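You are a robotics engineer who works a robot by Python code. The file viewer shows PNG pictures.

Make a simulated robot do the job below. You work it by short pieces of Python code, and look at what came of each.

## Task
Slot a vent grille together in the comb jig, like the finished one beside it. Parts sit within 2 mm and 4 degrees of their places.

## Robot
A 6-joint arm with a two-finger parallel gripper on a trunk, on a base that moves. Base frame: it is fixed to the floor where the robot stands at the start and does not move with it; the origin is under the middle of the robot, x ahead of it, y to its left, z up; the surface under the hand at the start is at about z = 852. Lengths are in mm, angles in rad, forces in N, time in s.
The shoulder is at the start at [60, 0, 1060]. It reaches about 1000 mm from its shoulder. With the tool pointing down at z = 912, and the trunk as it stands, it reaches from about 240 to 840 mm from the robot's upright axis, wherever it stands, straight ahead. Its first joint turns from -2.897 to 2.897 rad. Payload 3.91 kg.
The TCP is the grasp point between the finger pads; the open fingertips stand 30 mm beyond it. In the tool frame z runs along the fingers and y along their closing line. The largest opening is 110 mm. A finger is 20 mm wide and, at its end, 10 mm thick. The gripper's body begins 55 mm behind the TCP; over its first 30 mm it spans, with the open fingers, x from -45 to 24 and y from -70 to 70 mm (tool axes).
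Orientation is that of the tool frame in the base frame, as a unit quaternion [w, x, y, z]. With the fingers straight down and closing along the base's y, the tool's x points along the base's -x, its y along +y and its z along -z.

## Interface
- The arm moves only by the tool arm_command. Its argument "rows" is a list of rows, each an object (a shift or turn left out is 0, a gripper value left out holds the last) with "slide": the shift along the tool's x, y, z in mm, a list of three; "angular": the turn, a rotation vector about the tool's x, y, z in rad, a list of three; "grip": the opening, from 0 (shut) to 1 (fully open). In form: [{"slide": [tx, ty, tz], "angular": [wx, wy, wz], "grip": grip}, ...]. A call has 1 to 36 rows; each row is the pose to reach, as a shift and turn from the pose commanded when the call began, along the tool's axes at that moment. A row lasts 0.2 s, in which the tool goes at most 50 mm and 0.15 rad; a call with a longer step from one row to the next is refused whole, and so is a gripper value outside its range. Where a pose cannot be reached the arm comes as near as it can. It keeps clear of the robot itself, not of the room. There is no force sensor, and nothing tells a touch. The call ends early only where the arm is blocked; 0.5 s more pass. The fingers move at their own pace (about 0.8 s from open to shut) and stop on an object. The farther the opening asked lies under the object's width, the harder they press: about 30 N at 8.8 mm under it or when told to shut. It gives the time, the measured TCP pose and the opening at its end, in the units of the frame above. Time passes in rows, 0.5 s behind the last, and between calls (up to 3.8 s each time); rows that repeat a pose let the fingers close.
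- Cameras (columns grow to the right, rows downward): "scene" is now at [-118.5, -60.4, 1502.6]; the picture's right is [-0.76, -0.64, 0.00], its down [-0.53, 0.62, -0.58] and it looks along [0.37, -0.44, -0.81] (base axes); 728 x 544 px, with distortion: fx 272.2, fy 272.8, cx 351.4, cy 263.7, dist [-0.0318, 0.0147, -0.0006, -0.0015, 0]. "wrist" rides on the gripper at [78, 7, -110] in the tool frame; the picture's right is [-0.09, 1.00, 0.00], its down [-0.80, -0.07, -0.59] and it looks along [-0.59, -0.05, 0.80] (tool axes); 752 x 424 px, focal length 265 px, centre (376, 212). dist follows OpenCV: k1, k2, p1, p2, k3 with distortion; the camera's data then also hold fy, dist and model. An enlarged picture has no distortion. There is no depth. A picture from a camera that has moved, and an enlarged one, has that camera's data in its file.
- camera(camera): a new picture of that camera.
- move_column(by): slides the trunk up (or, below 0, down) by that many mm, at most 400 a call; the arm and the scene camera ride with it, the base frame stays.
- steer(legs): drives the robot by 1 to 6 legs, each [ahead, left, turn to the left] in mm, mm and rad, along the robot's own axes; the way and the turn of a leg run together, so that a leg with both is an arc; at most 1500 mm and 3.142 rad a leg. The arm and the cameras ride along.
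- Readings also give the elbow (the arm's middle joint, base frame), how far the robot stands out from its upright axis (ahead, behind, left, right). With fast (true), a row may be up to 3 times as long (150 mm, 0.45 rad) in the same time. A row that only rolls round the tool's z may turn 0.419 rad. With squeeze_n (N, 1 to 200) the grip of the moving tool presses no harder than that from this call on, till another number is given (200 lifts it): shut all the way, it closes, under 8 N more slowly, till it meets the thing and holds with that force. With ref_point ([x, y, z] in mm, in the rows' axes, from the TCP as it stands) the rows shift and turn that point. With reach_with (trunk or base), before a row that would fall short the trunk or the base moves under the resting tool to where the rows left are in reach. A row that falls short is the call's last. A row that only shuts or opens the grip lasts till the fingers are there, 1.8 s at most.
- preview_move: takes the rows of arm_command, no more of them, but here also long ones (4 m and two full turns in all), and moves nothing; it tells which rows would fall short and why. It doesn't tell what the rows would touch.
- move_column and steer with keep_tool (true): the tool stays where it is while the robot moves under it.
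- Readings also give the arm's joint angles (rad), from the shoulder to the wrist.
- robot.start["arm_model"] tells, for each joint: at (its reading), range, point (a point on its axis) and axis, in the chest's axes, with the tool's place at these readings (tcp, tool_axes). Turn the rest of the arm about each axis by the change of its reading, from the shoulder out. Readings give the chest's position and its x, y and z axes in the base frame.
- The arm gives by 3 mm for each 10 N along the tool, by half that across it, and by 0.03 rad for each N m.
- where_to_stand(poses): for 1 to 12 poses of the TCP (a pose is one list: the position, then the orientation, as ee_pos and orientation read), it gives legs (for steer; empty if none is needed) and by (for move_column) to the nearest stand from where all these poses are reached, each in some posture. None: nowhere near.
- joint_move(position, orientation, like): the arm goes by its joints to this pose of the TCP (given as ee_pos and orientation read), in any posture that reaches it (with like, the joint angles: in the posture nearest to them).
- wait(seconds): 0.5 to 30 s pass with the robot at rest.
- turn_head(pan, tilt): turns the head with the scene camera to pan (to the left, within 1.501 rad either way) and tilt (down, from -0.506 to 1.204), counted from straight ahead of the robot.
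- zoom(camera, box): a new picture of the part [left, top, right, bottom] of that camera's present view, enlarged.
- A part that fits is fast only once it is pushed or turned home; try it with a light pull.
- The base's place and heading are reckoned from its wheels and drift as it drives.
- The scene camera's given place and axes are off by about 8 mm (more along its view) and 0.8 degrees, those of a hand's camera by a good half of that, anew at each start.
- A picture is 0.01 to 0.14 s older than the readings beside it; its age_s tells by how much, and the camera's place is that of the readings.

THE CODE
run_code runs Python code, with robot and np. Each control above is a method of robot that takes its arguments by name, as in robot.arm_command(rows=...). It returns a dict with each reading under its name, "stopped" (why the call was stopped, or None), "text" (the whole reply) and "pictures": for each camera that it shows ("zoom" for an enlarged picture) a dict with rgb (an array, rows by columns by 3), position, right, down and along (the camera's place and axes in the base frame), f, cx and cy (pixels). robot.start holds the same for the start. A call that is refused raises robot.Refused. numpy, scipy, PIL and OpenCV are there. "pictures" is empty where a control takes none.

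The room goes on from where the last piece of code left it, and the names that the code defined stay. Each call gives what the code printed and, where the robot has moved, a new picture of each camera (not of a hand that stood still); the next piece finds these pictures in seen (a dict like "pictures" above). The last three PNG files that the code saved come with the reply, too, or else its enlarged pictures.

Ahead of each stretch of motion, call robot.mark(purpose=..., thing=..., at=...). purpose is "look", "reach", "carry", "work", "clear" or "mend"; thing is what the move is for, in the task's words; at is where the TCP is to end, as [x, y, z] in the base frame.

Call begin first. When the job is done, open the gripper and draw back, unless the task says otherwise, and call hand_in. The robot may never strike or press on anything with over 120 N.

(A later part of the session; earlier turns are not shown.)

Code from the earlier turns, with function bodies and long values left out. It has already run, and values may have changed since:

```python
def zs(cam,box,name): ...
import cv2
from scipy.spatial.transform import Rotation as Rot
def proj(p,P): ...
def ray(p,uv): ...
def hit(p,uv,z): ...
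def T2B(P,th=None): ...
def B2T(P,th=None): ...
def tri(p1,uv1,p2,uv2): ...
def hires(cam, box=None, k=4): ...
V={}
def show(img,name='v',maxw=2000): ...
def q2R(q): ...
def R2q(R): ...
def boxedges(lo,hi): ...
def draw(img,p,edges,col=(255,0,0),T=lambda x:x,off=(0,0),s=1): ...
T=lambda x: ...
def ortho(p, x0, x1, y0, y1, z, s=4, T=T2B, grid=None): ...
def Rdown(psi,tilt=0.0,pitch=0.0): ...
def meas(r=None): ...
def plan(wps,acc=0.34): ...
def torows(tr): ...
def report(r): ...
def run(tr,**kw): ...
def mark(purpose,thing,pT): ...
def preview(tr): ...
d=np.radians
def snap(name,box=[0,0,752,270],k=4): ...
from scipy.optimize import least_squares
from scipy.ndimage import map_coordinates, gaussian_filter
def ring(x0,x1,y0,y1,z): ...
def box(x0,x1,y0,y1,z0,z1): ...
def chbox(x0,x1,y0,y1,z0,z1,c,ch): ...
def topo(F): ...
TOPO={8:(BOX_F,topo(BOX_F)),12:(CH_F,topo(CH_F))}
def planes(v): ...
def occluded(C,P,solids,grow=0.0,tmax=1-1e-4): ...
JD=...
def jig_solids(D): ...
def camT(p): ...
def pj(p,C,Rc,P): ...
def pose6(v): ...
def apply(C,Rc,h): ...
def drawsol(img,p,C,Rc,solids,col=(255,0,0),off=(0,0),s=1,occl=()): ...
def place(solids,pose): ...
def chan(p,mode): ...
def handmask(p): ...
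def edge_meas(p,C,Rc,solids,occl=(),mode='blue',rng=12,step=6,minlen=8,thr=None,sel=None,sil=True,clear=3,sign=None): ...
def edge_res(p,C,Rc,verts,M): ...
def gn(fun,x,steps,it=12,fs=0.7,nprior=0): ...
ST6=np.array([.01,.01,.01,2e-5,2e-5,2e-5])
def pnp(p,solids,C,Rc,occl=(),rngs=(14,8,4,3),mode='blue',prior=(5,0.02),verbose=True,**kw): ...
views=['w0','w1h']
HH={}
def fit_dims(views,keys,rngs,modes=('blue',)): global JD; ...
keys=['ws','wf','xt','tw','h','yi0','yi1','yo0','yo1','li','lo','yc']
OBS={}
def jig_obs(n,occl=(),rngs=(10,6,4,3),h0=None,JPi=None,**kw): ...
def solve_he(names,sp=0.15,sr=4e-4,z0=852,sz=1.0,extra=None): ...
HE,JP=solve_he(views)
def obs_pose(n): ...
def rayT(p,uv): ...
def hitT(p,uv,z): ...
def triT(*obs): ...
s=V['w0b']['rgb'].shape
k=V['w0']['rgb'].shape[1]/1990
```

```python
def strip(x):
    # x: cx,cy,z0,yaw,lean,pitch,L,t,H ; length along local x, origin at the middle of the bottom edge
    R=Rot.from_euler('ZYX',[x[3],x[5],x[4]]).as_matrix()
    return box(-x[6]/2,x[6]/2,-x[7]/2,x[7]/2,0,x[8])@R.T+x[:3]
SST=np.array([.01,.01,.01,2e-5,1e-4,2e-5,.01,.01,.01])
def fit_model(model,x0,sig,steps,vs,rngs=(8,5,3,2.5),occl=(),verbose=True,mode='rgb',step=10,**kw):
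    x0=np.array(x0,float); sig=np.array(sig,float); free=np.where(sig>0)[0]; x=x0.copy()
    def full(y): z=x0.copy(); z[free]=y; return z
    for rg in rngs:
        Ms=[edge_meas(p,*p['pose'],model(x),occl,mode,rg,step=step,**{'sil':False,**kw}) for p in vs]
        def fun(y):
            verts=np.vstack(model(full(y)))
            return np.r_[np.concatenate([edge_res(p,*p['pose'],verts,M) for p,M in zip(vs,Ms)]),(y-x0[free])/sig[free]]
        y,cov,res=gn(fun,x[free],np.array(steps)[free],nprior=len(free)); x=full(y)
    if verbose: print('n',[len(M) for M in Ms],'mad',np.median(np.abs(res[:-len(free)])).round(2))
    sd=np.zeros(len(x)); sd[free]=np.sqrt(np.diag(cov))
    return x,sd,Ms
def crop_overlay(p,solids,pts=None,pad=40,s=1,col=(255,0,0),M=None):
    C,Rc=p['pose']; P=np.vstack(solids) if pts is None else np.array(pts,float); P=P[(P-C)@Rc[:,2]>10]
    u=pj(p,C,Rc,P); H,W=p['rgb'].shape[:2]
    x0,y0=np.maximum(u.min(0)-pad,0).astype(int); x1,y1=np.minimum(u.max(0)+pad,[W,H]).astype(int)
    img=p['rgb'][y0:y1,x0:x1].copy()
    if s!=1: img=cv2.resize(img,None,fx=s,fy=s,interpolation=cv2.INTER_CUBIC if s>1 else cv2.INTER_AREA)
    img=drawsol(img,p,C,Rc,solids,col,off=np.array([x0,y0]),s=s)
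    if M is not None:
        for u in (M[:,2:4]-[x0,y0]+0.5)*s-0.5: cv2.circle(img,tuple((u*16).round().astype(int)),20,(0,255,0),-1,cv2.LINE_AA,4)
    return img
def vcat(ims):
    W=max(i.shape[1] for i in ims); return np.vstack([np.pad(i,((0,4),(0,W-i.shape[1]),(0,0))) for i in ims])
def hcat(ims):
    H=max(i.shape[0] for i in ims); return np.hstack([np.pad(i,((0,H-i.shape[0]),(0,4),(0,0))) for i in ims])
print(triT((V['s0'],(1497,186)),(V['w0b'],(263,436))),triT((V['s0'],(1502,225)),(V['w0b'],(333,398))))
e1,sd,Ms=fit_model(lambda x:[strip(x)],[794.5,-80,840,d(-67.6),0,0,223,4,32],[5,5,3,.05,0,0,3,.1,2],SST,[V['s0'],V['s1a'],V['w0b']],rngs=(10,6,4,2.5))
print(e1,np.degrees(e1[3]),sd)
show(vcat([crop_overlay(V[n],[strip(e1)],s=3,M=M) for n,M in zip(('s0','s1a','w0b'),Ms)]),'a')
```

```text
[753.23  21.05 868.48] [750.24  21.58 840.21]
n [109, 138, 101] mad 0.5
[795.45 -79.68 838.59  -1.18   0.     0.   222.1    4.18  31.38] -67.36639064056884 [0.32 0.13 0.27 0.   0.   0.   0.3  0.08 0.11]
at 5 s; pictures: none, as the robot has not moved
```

View /workdir/runs/start0/a.png

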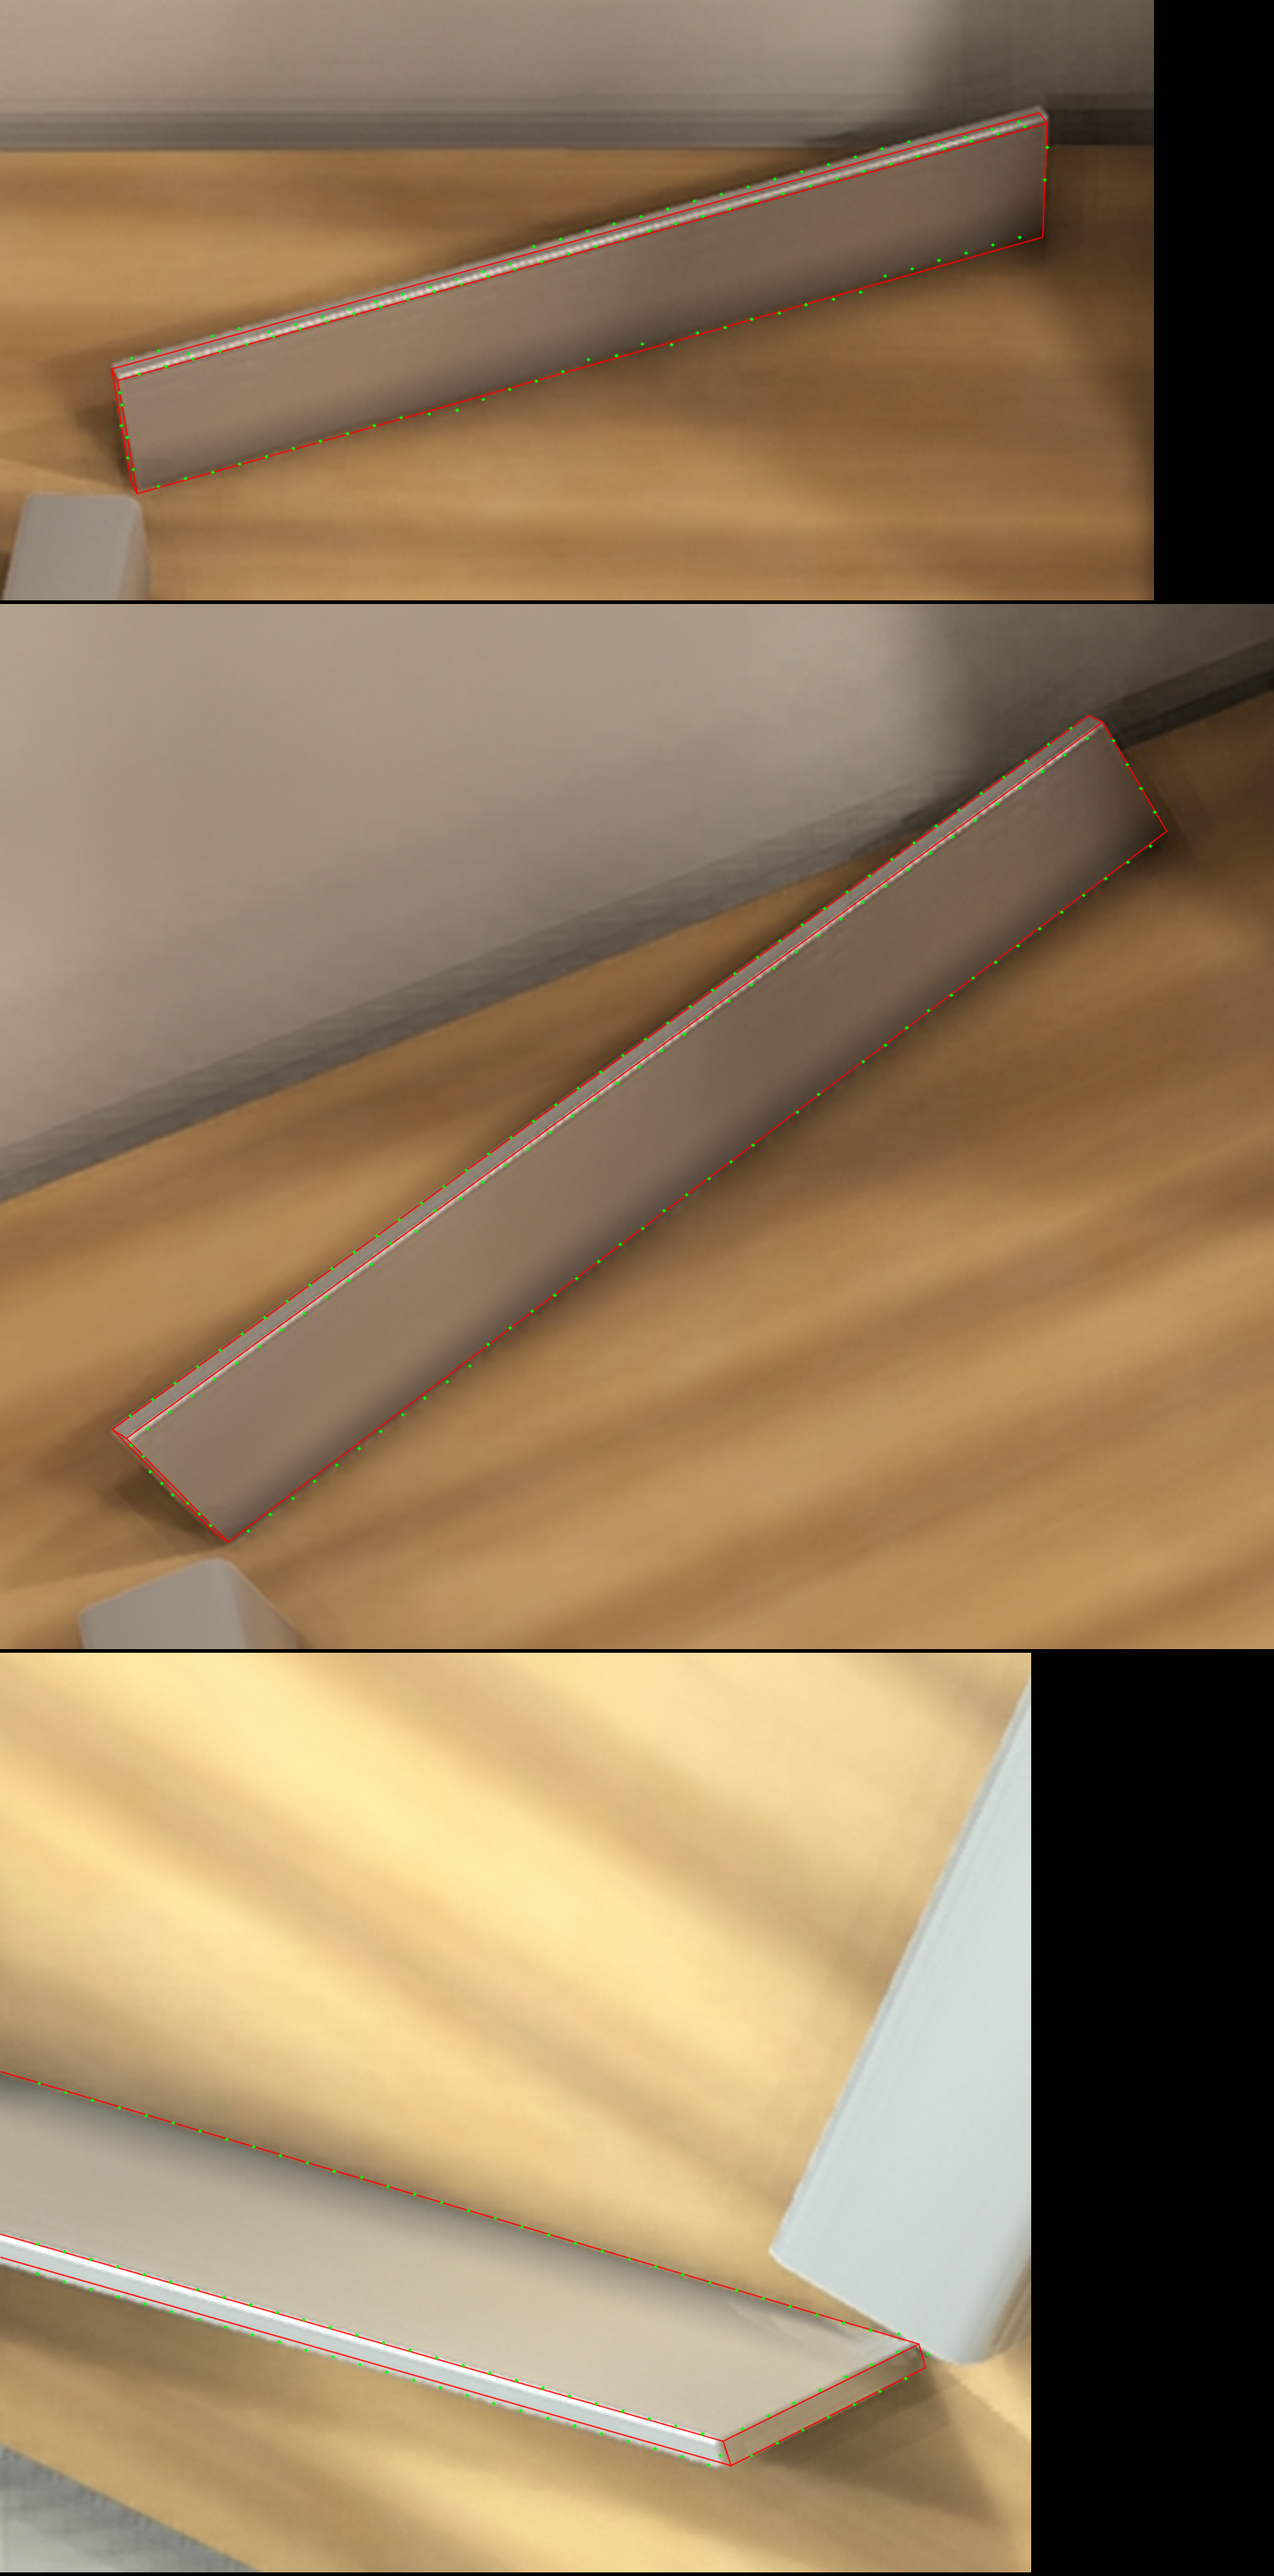

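```python
C,Rc=camT(V['s1a']); C2,R2=V['s1a']['pose']
HS=np.r_[Rc.T@(C2-C),Rot.from_matrix(Rc.T@R2).as_rotvec()]
C,Rc=camT(V['s0']); C2,R2=V['s0']['pose']
HS0=np.r_[Rc.T@(C2-C),Rot.from_matrix(Rc.T@R2).as_rotvec()]
print(HS[:3],HS[3:]*1e3,HS0[:3],HS0[3:]*1e3)
HS=(HS+HS0)/2
for n in ('s1','s1b','s0r'): V[n]['pose']=apply(*camT(V[n]),HS)
for uv in [(545,377),(675,301),(900,173)]: print('wall',hitT(V['s1'],uv,0))
for uv in [(285,236),(620,423),(0,800)]: print('table',hitT(V['s1'],uv,839.5))
for uv in [(600,103),(1400,101)]: print('table back',hitT(V['s0'],uv,839.5))
for uv in [(135,302),(378,210)]: print('e2 bottom',hitT(V['s1b'],uv,839.5))
for uv in [(131,263),(379,174)]: print('e2 top',hitT(V['s1b'],uv,871.5))
psi=e1[3]
tr=plan([dict(p=[780,-70,1000],R=Rdown(psi),g=34,b=40),dict(p=[795,-80,965],v=25)])
preview(tr)
```

```text
[-1.68 -5.04  2.54] [-0.32 10.05 14.91] [-2.54 -3.31  2.25] [ 2.36 10.44 16.66]
wall [  842.65 -2584.08     0.  ]
wall [  830.85 -3316.46     0.  ]
wall [  788.89 -4999.42     0.  ]
table [  845.77 -1244.07   839.5 ]
table [  235.47 -1234.7    839.5 ]
table [ 273.74 -308.23  839.5 ]
table back [882.   616.47 839.5 ]
table back [873.7   97.33 839.5 ]
e2 bottom [ 826.31 -778.6   839.5 ]
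e2 bottom [ 814.37 -999.88  839.5 ]
e2 top [ 825.84 -775.94  871.5 ]
e2 top [ 811.35 -994.53  871.5 ]
14 rows; every row is in reach
at 5 s; pictures: scene, wrist
```

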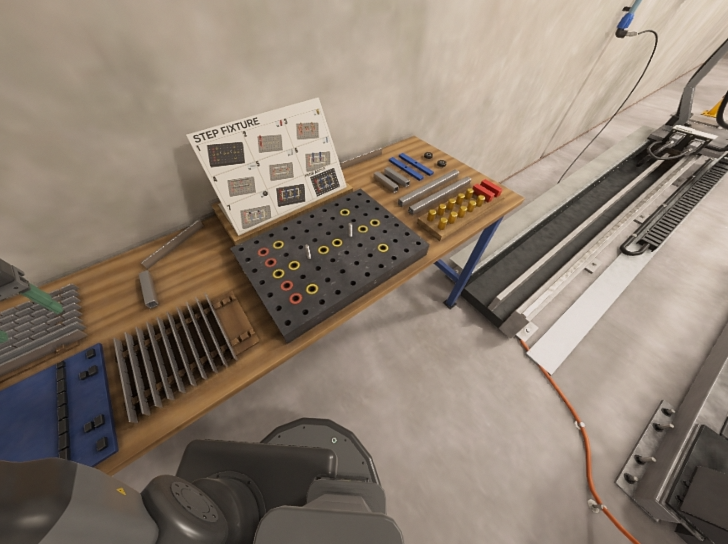

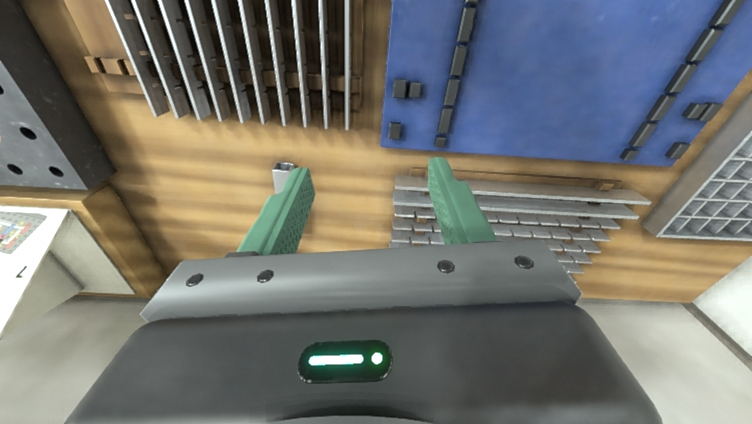

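```python
mark('reach','end strip of the grille',[795,-80,965])
r=run(tr)
p=snap('w2',[190,0,566,270],4); p['pose']=apply(*camT(p),HE)
img=drawsol(p['rgb'].copy(),p,*p['pose'],[strip(e1)]); show(img,'a')
```

```text
t 8.8 stopped None tcp [794.58 -79.29 965.6 ] err [-0.42  0.71  0.6 ] rot err mrad [2.58 3.65 0.76] grip 33.9 J [0.949, 1.302, 0.0, 0.265, 0.002, 1.573, 1.098]
["joints allow a turn about the tool's z of: [1.92, -4.014]"]
at 9 s; pictures: scene, wrist, a.png
```

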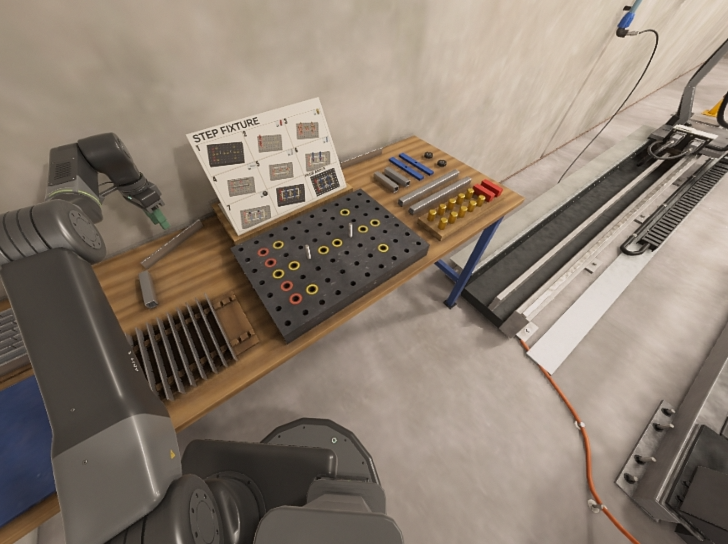

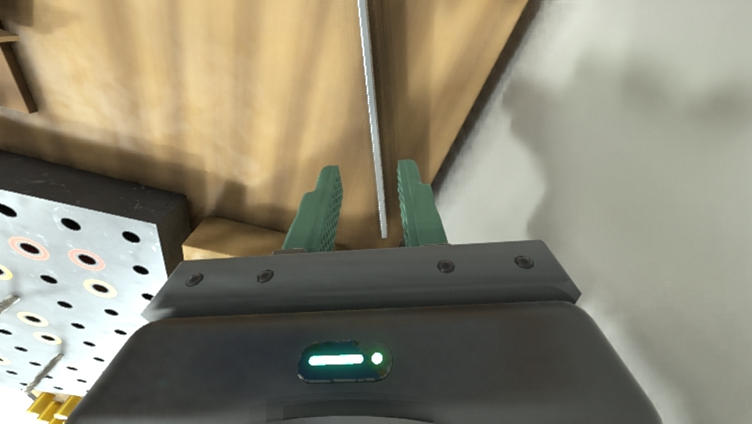

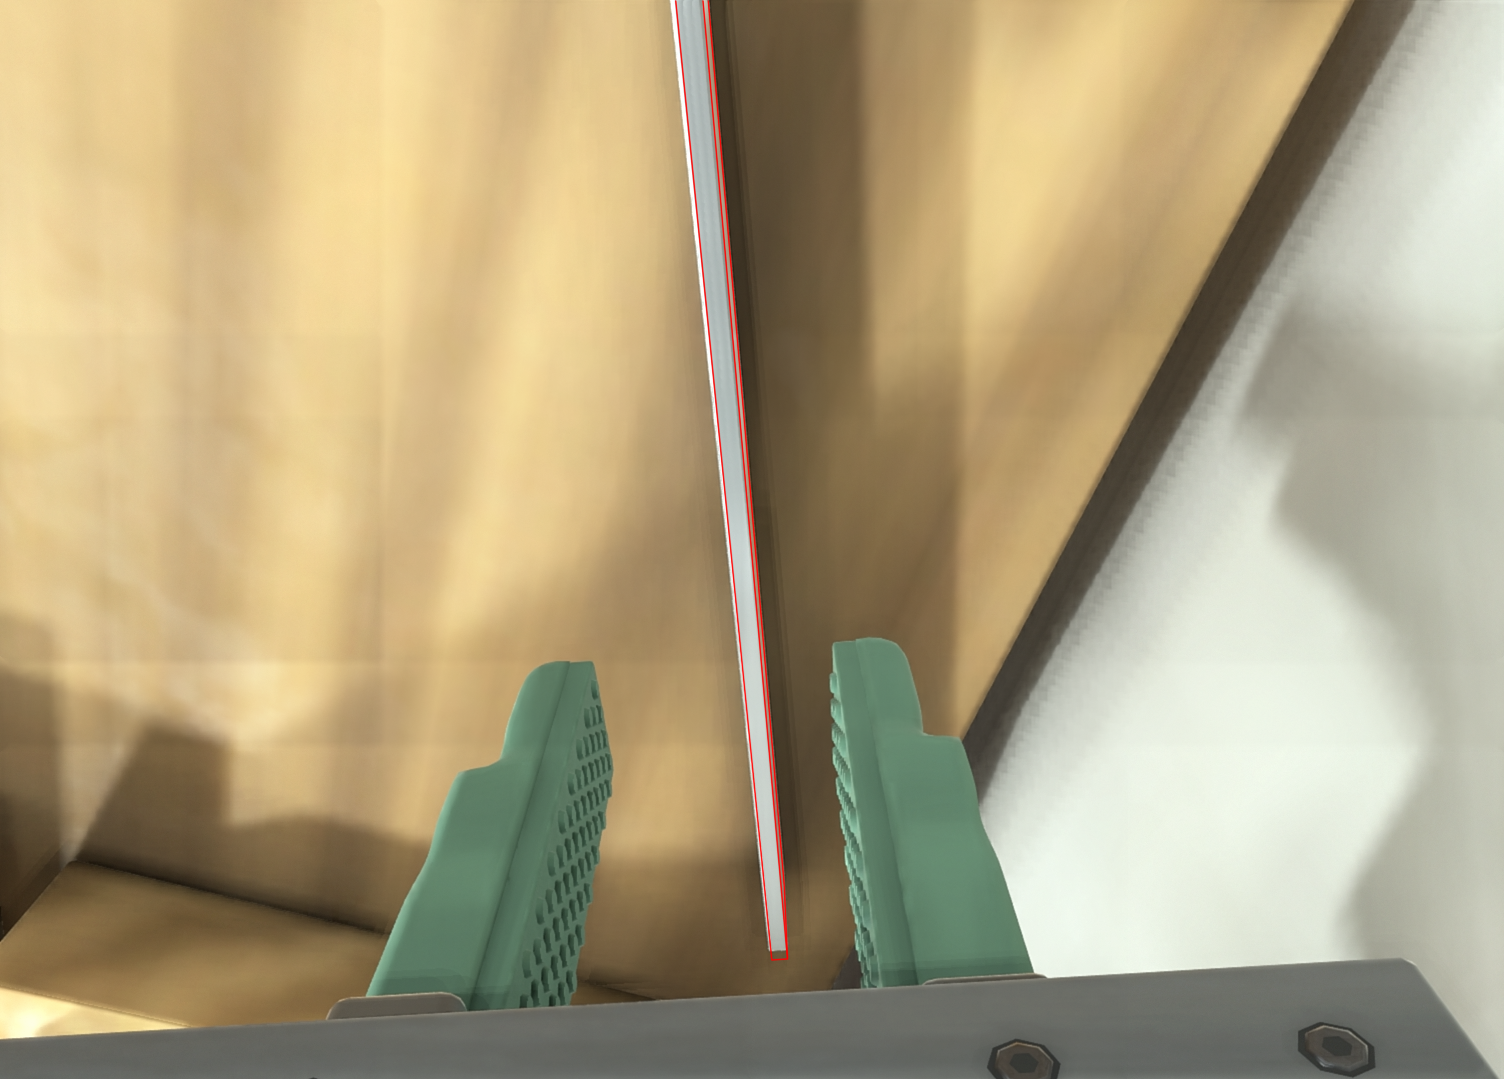

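```python
def J2T(P): t,R=pose6(JP); return np.asarray(P,float)@R.T+t
def T2J(P): t,R=pose6(JP); return (np.asarray(P,float)-t)@R
show(ortho2:=None or np.zeros((2,2,3),np.uint8),'tmp')
def orthoJ(p,x0,x1,y0,y1,z,s=4,grid=10):
    xs=x1-(np.arange(int((x1-x0)*s))+0.5)/s; ys=y1-(np.arange(int((y1-y0)*s))+0.5)/s
    X,Y=np.meshgrid(xs,ys,indexing='ij')
    uv=pj(p,*p['pose'],J2T(np.stack([X,Y,0*X+z],-1))).astype(np.float32)
    img=cv2.remap(p['rgb'],uv[...,0],uv[...,1],cv2.INTER_CUBIC)
    for x in np.arange(np.ceil(x0/grid)*grid,x1,grid):
        r=int(round((x1-x)*s-0.5)); cv2.line(img,(0,r),(14,r),(255,0,0),1); cv2.putText(img,'%g'%x,(16,r+4),0,0.4,(255,0,0),1,cv2.LINE_AA)
    for y in np.arange(np.ceil(y0/grid)*grid,y1,grid):
        c=int(round((y1-y)*s-0.5)); cv2.line(img,(c,0),(c,14),(255,0,0),1); cv2.putText(img,'%g'%y,(c-12,28),0,0.4,(255,0,0),1,cv2.LINE_AA)
    return img
show(vcat([orthoJ(V[n],160,390,-200,200,17,4) for n in ('w1','s0')]),'a')
show(hcat([orthoJ(V[n],-130,130,-470,-230,22,4) for n in ('w1','s0')]),'b')
```

```text
at 9 s; pictures: a.png, b.png
```

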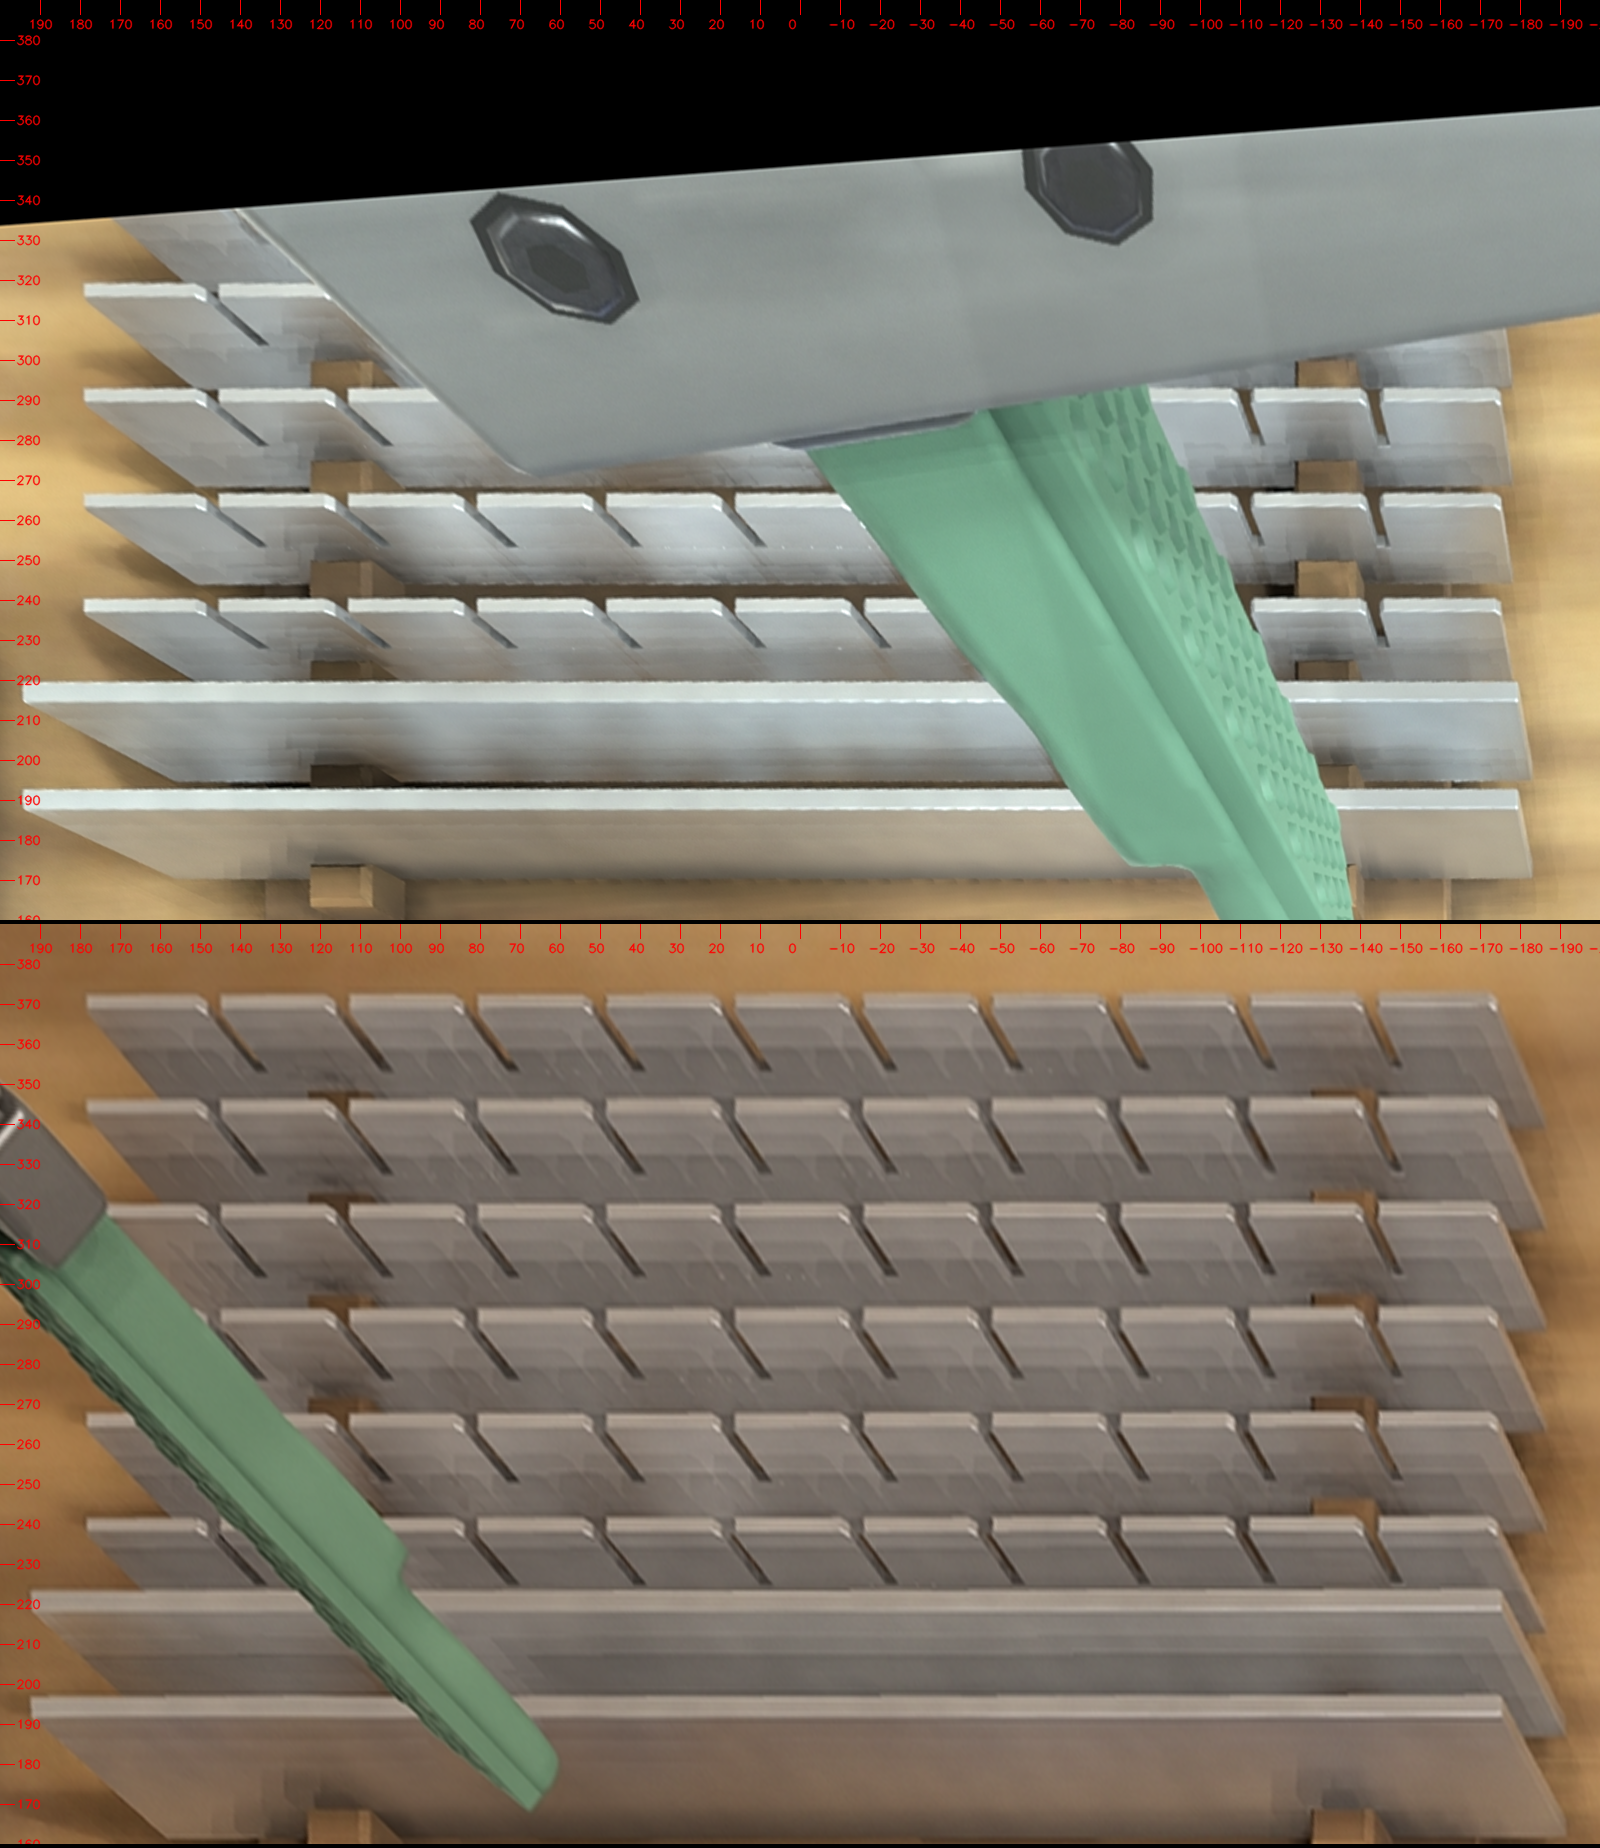

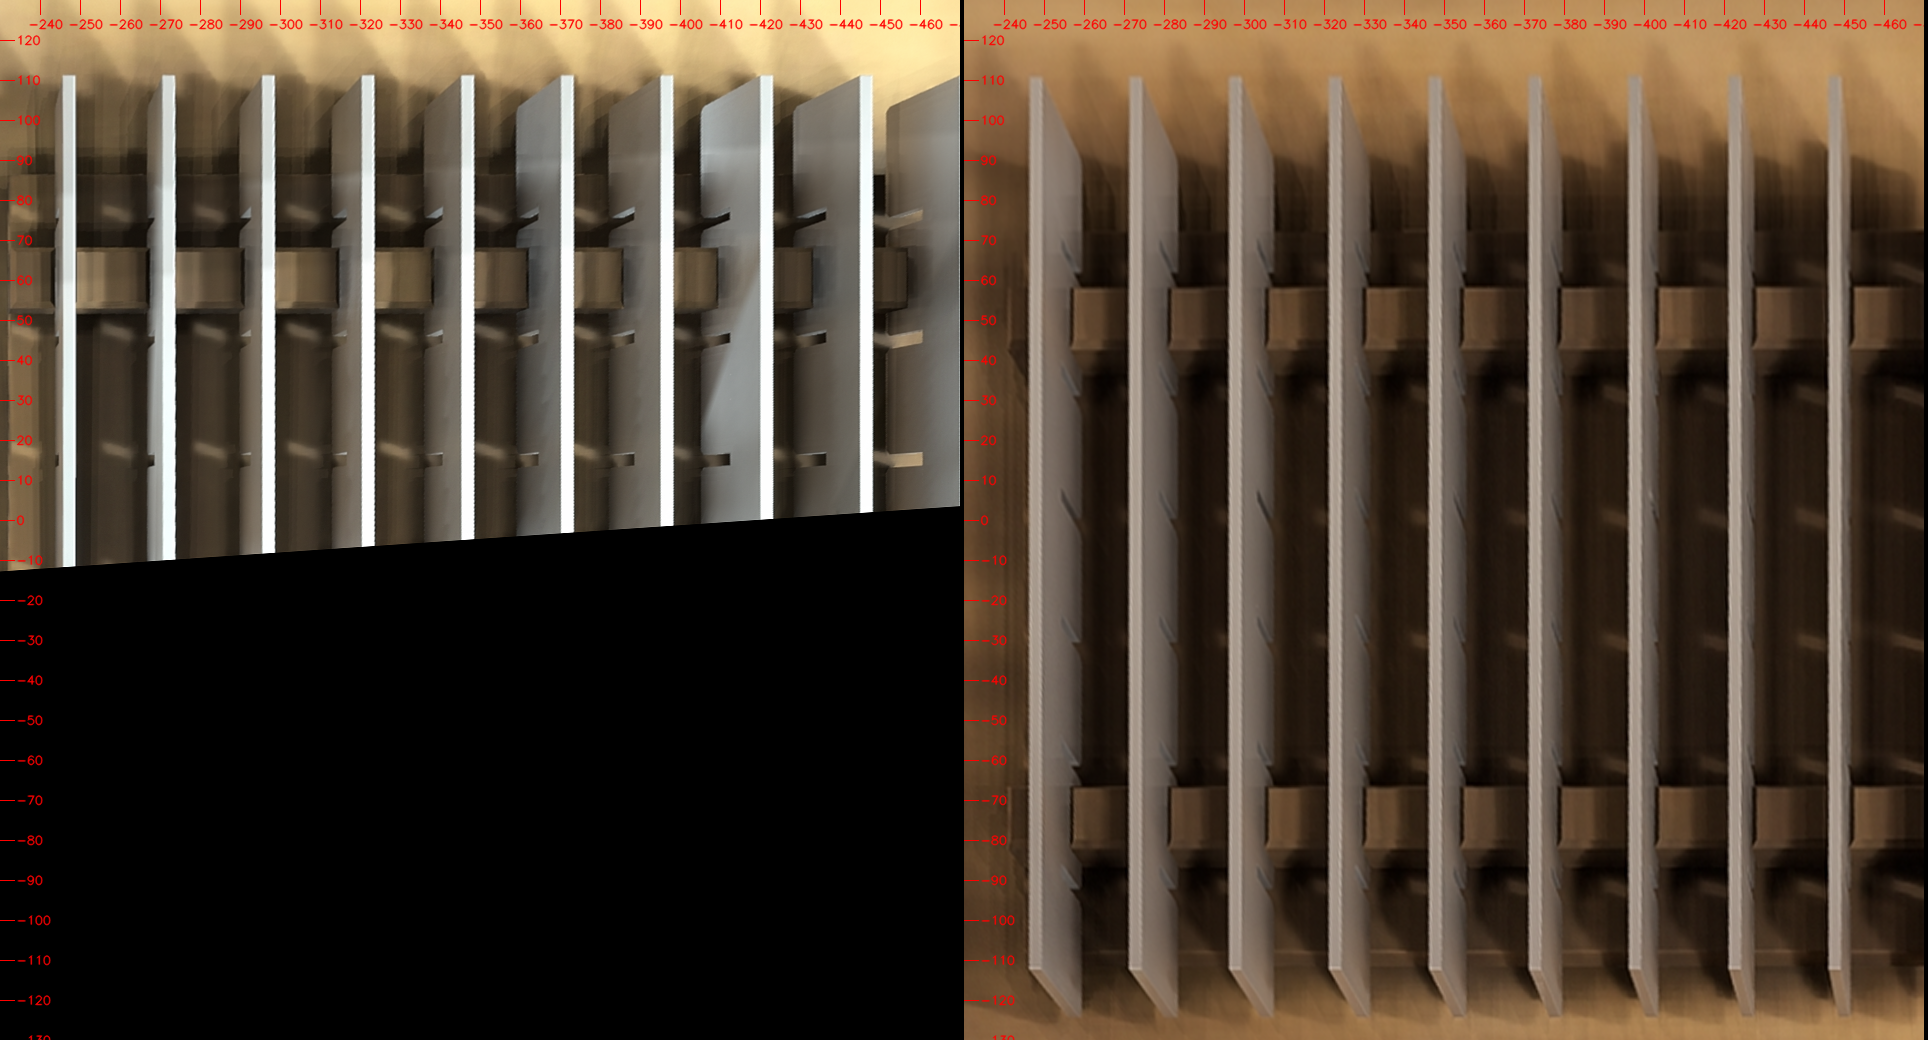

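```python
def longrack(x):
    x0,pit,yc,z0,Hp,Hs,Lp,Ls,tp,ts,yaw,dx=x
    R=Rot.from_euler('z',yaw).as_matrix(); S=[]
    for i in range(8):
        H,L,t=(Hp,Lp,tp) if i<2 else (Hs,Ls,ts)
        xx=i*pit+(dx if i>=2 else 0)
        S.append(J2T(box(xx-t/2,xx+t/2,-L/2,L/2,0,H)@R.T+[x0,yc,z0]))
    return S
vs=[V[n] for n in ('w1','w0','s0','s1a')]
LR,sd,Ms=fit_model(longrack,[185.5,26,0,-6,32,24,361,351,4.5,3,0,0],[2,.5,2,1,2,2,3,3,.5,.3,.005,1],[.01]*10+[2e-5,.01],vs,rngs=(5,3,2.5,2))
print(LR,sd)
show(vcat([crop_overlay(V['w1'],longrack(LR),s=1.5),crop_overlay(V['s0'],longrack(LR),s=2)]),'a')
def crossrack(x):
    y0,pit,xc,z0,H,L,t,yaw=x
    R=Rot.from_euler('z',yaw).as_matrix()
    return [J2T(box(-L/2,L/2,-i*pit-t/2,-i*pit+t/2,0,H)@R.T+[xc,y0,z0]) for i in range(10)]
CR,sd,Ms=fit_model(crossrack,[-247.3,25,0,-6,28,223,3,0],[2,.5,2,1,2,3,.3,.005],[.01]*7+[2e-5],vs,rngs=(5,3,2.5,2))
print(CR,sd)
show(vcat([crop_overlay(V['w1'],crossrack(CR),s=1.5),crop_overlay(V['s0'],crossrack(CR),s=2)]),'b')
```

```text
n [845, 403, 1018, 871] mad 0.37
[184.18  25.94  -0.    -4.08  31.12  24.67 361.21 350.72   5.06   3.37   0.    -0.17] [0.05 0.01 0.08 0.08 0.05 0.06 0.16 0.15 0.03 0.04 0.   0.06]
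n [1396, 723, 1163, 1396] mad 0.17
[-247.42   25.02    0.08   -4.28   24.9   223.08    3.15   -0.  ] [0.01 0.   0.04 0.03 0.03 0.08 0.01 0.  ]
at 9 s; pictures: a.png, b.png
```

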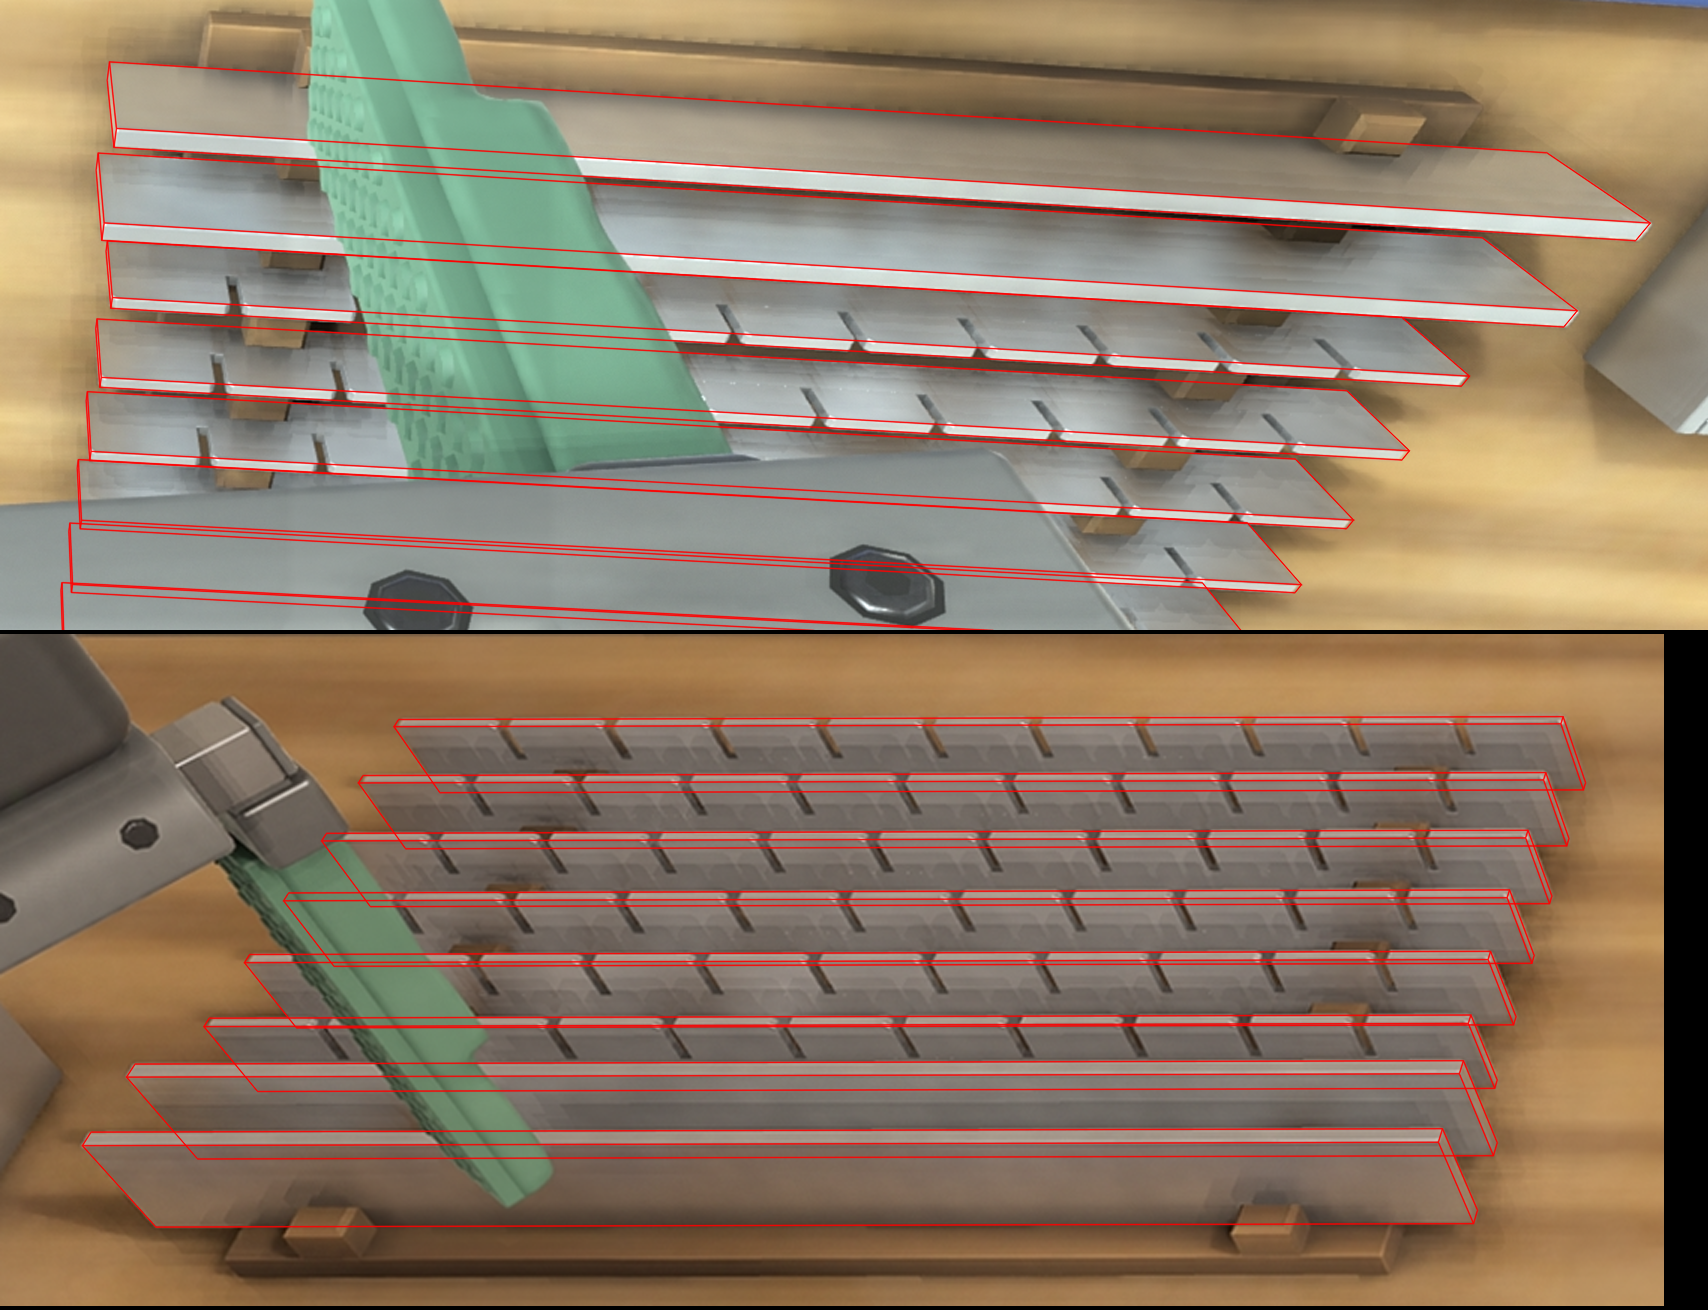

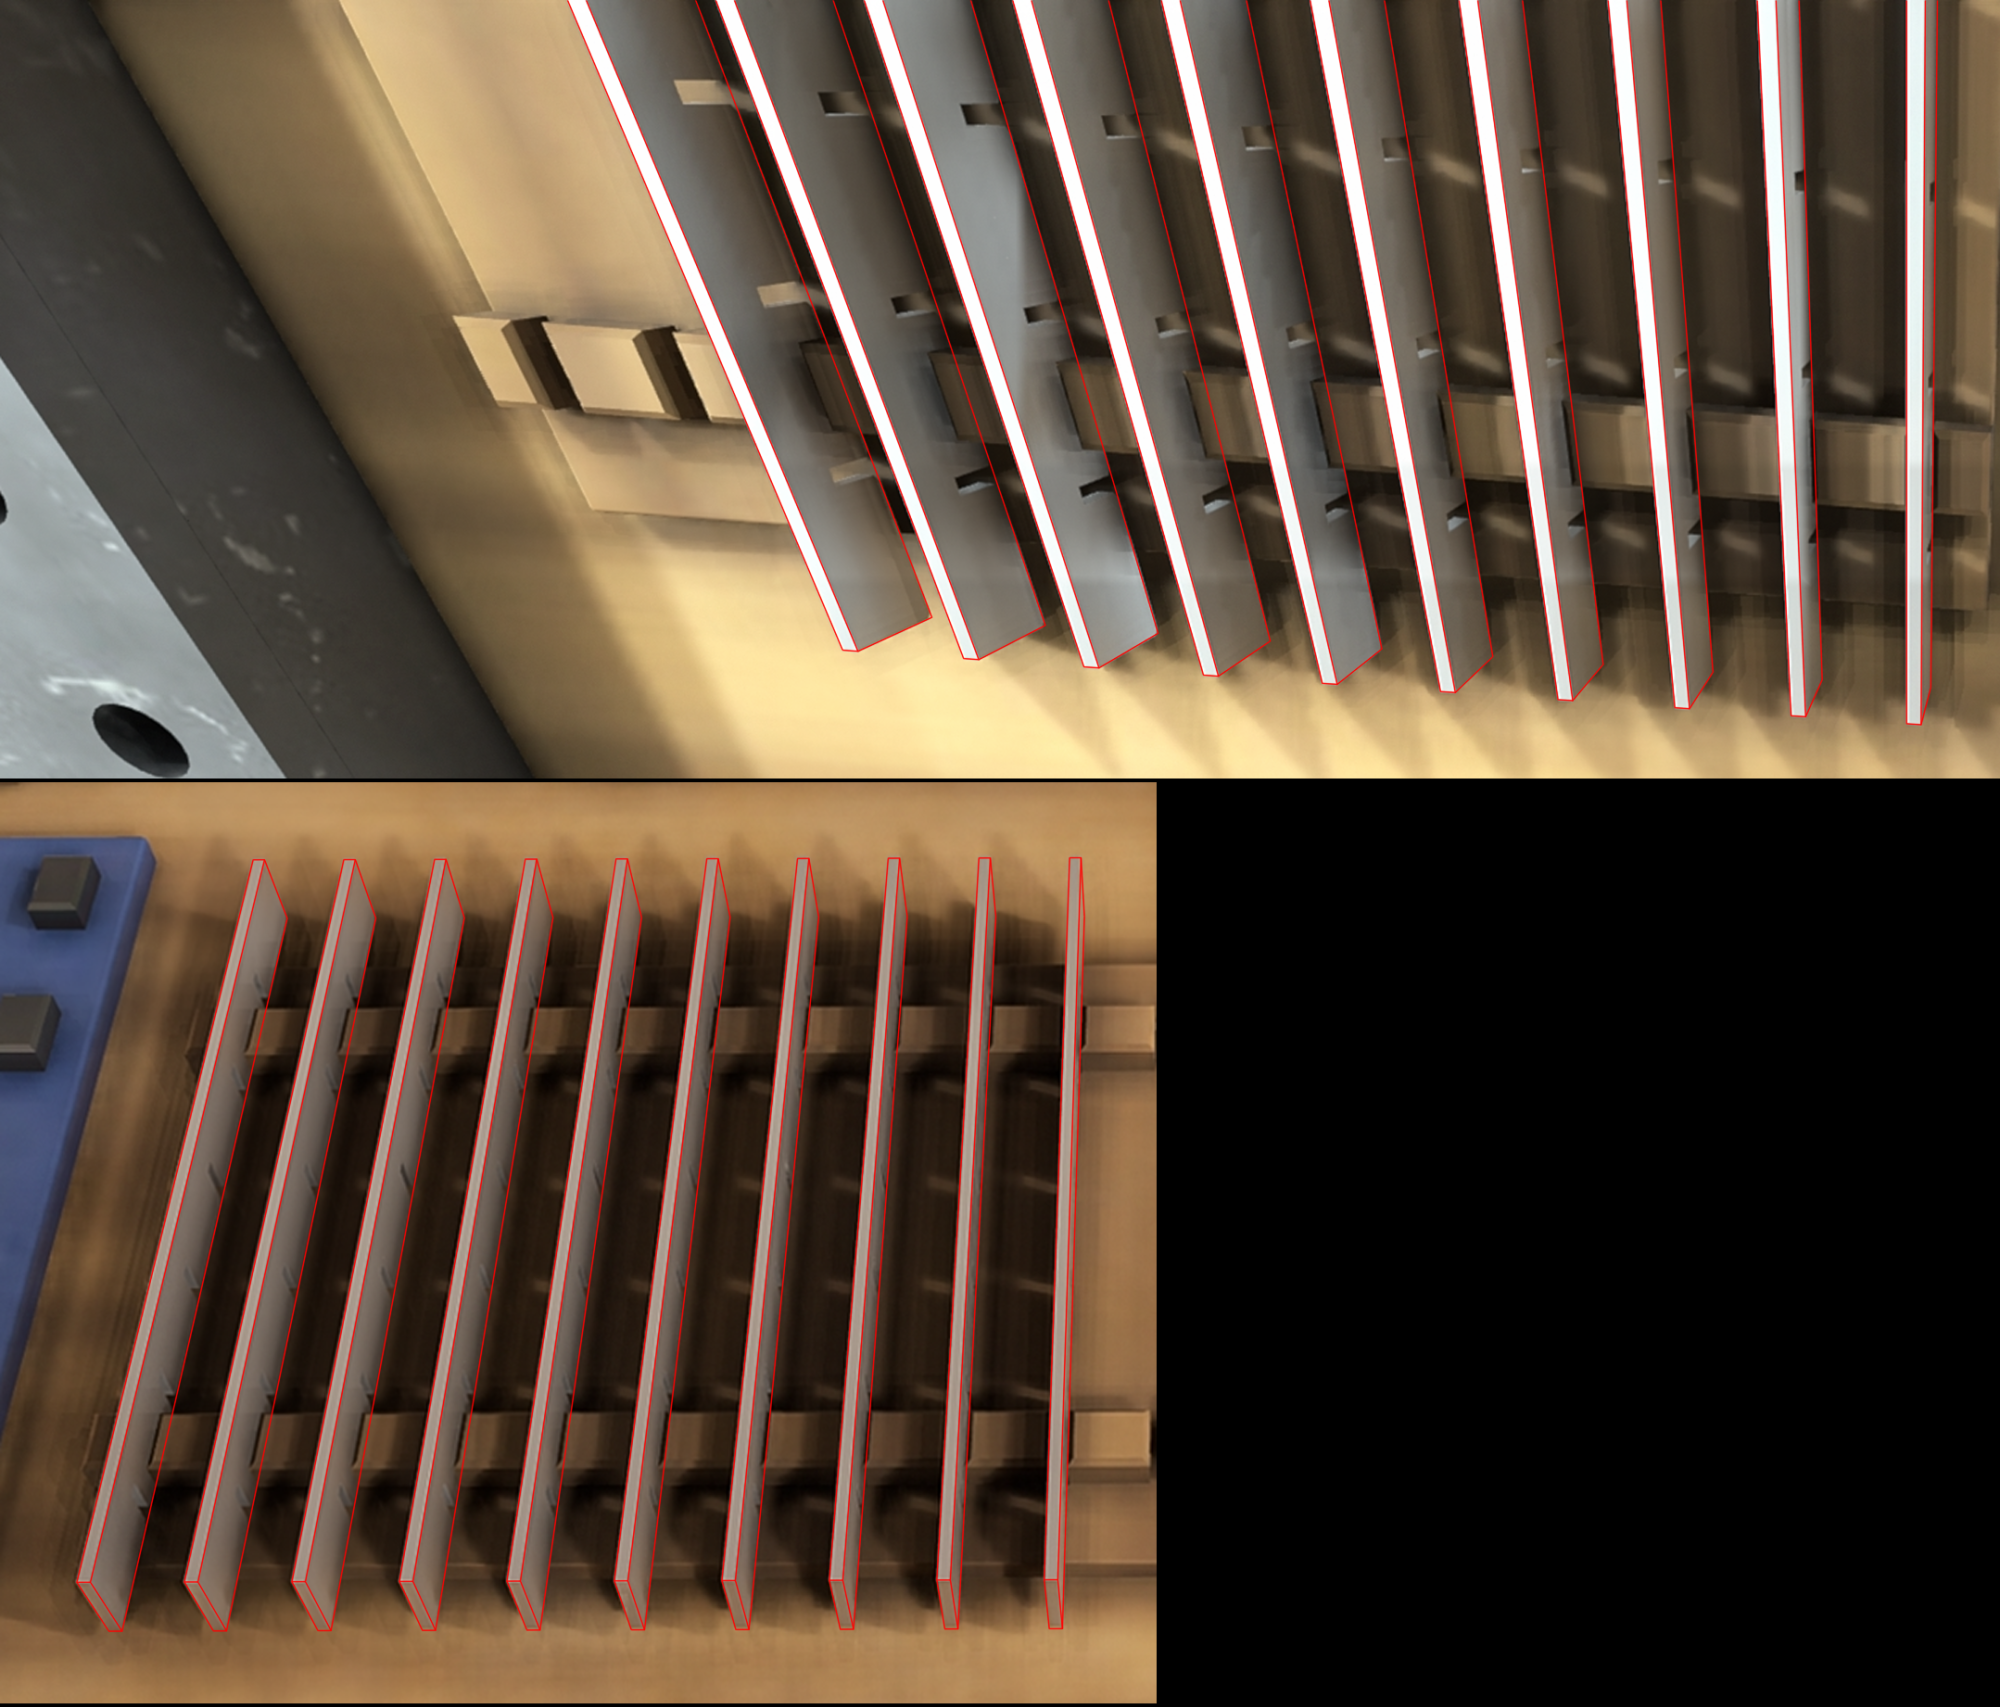

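```python
ms=[]
for n in ('w0','w1','w2'):
    p=V[n]; C,Rc=camT(p); pt,Rt=p['tcp']; ms.append((Rt.T@(C-pt),Rt.T@Rc)); print(ms[-1][0],Rot.from_matrix(ms[0][1].T@ms[-1][1]).as_rotvec()*1e3)
np.set_printoptions(precision=4); print(ms[0][1]); np.set_printoptions(precision=2)
def fingers(g,dy=0.0,w=10,zt=30):
    return [box(-w,w,g/2+dy,g/2+dy+3,-50,zt),box(-w,w,-g/2-dy,-g/2-dy-3,-50,zt)]
TM=np.mean([m[0] for m in ms],0); RM=Rot.from_matrix([m[1] for m in ms]).mean().as_matrix()
ims=[]
for n in ('w0','w1','w2'):
    p=dict(V[n]); p['pose']=apply(TM,RM,HE)
    s=1588/p['f']
    for f in fingers(p['grip']): ims.append(crop_overlay(p,[f],pts=[[x,y,z] for x in (-10,10) for y in f[:,1] for z in (30,-10)],s=s*1.3,pad=30))
show(vcat([hcat(ims[:2]),hcat(ims[2:])]),'a')
```

```text
[  77.4    7.4 -111.7] [0. 0. 0.]
[  78.55    7.32 -110.21] [-3.56 -1.99 -2.99]
[  78.72    6.35 -110.52] [-1.56  0.35  1.05]
[[-0.0881 -0.8014 -0.5916]
 [ 0.9961 -0.0713 -0.0518]
 [-0.0007 -0.5939  0.8045]]
at 9 s; pictures: a.png
```

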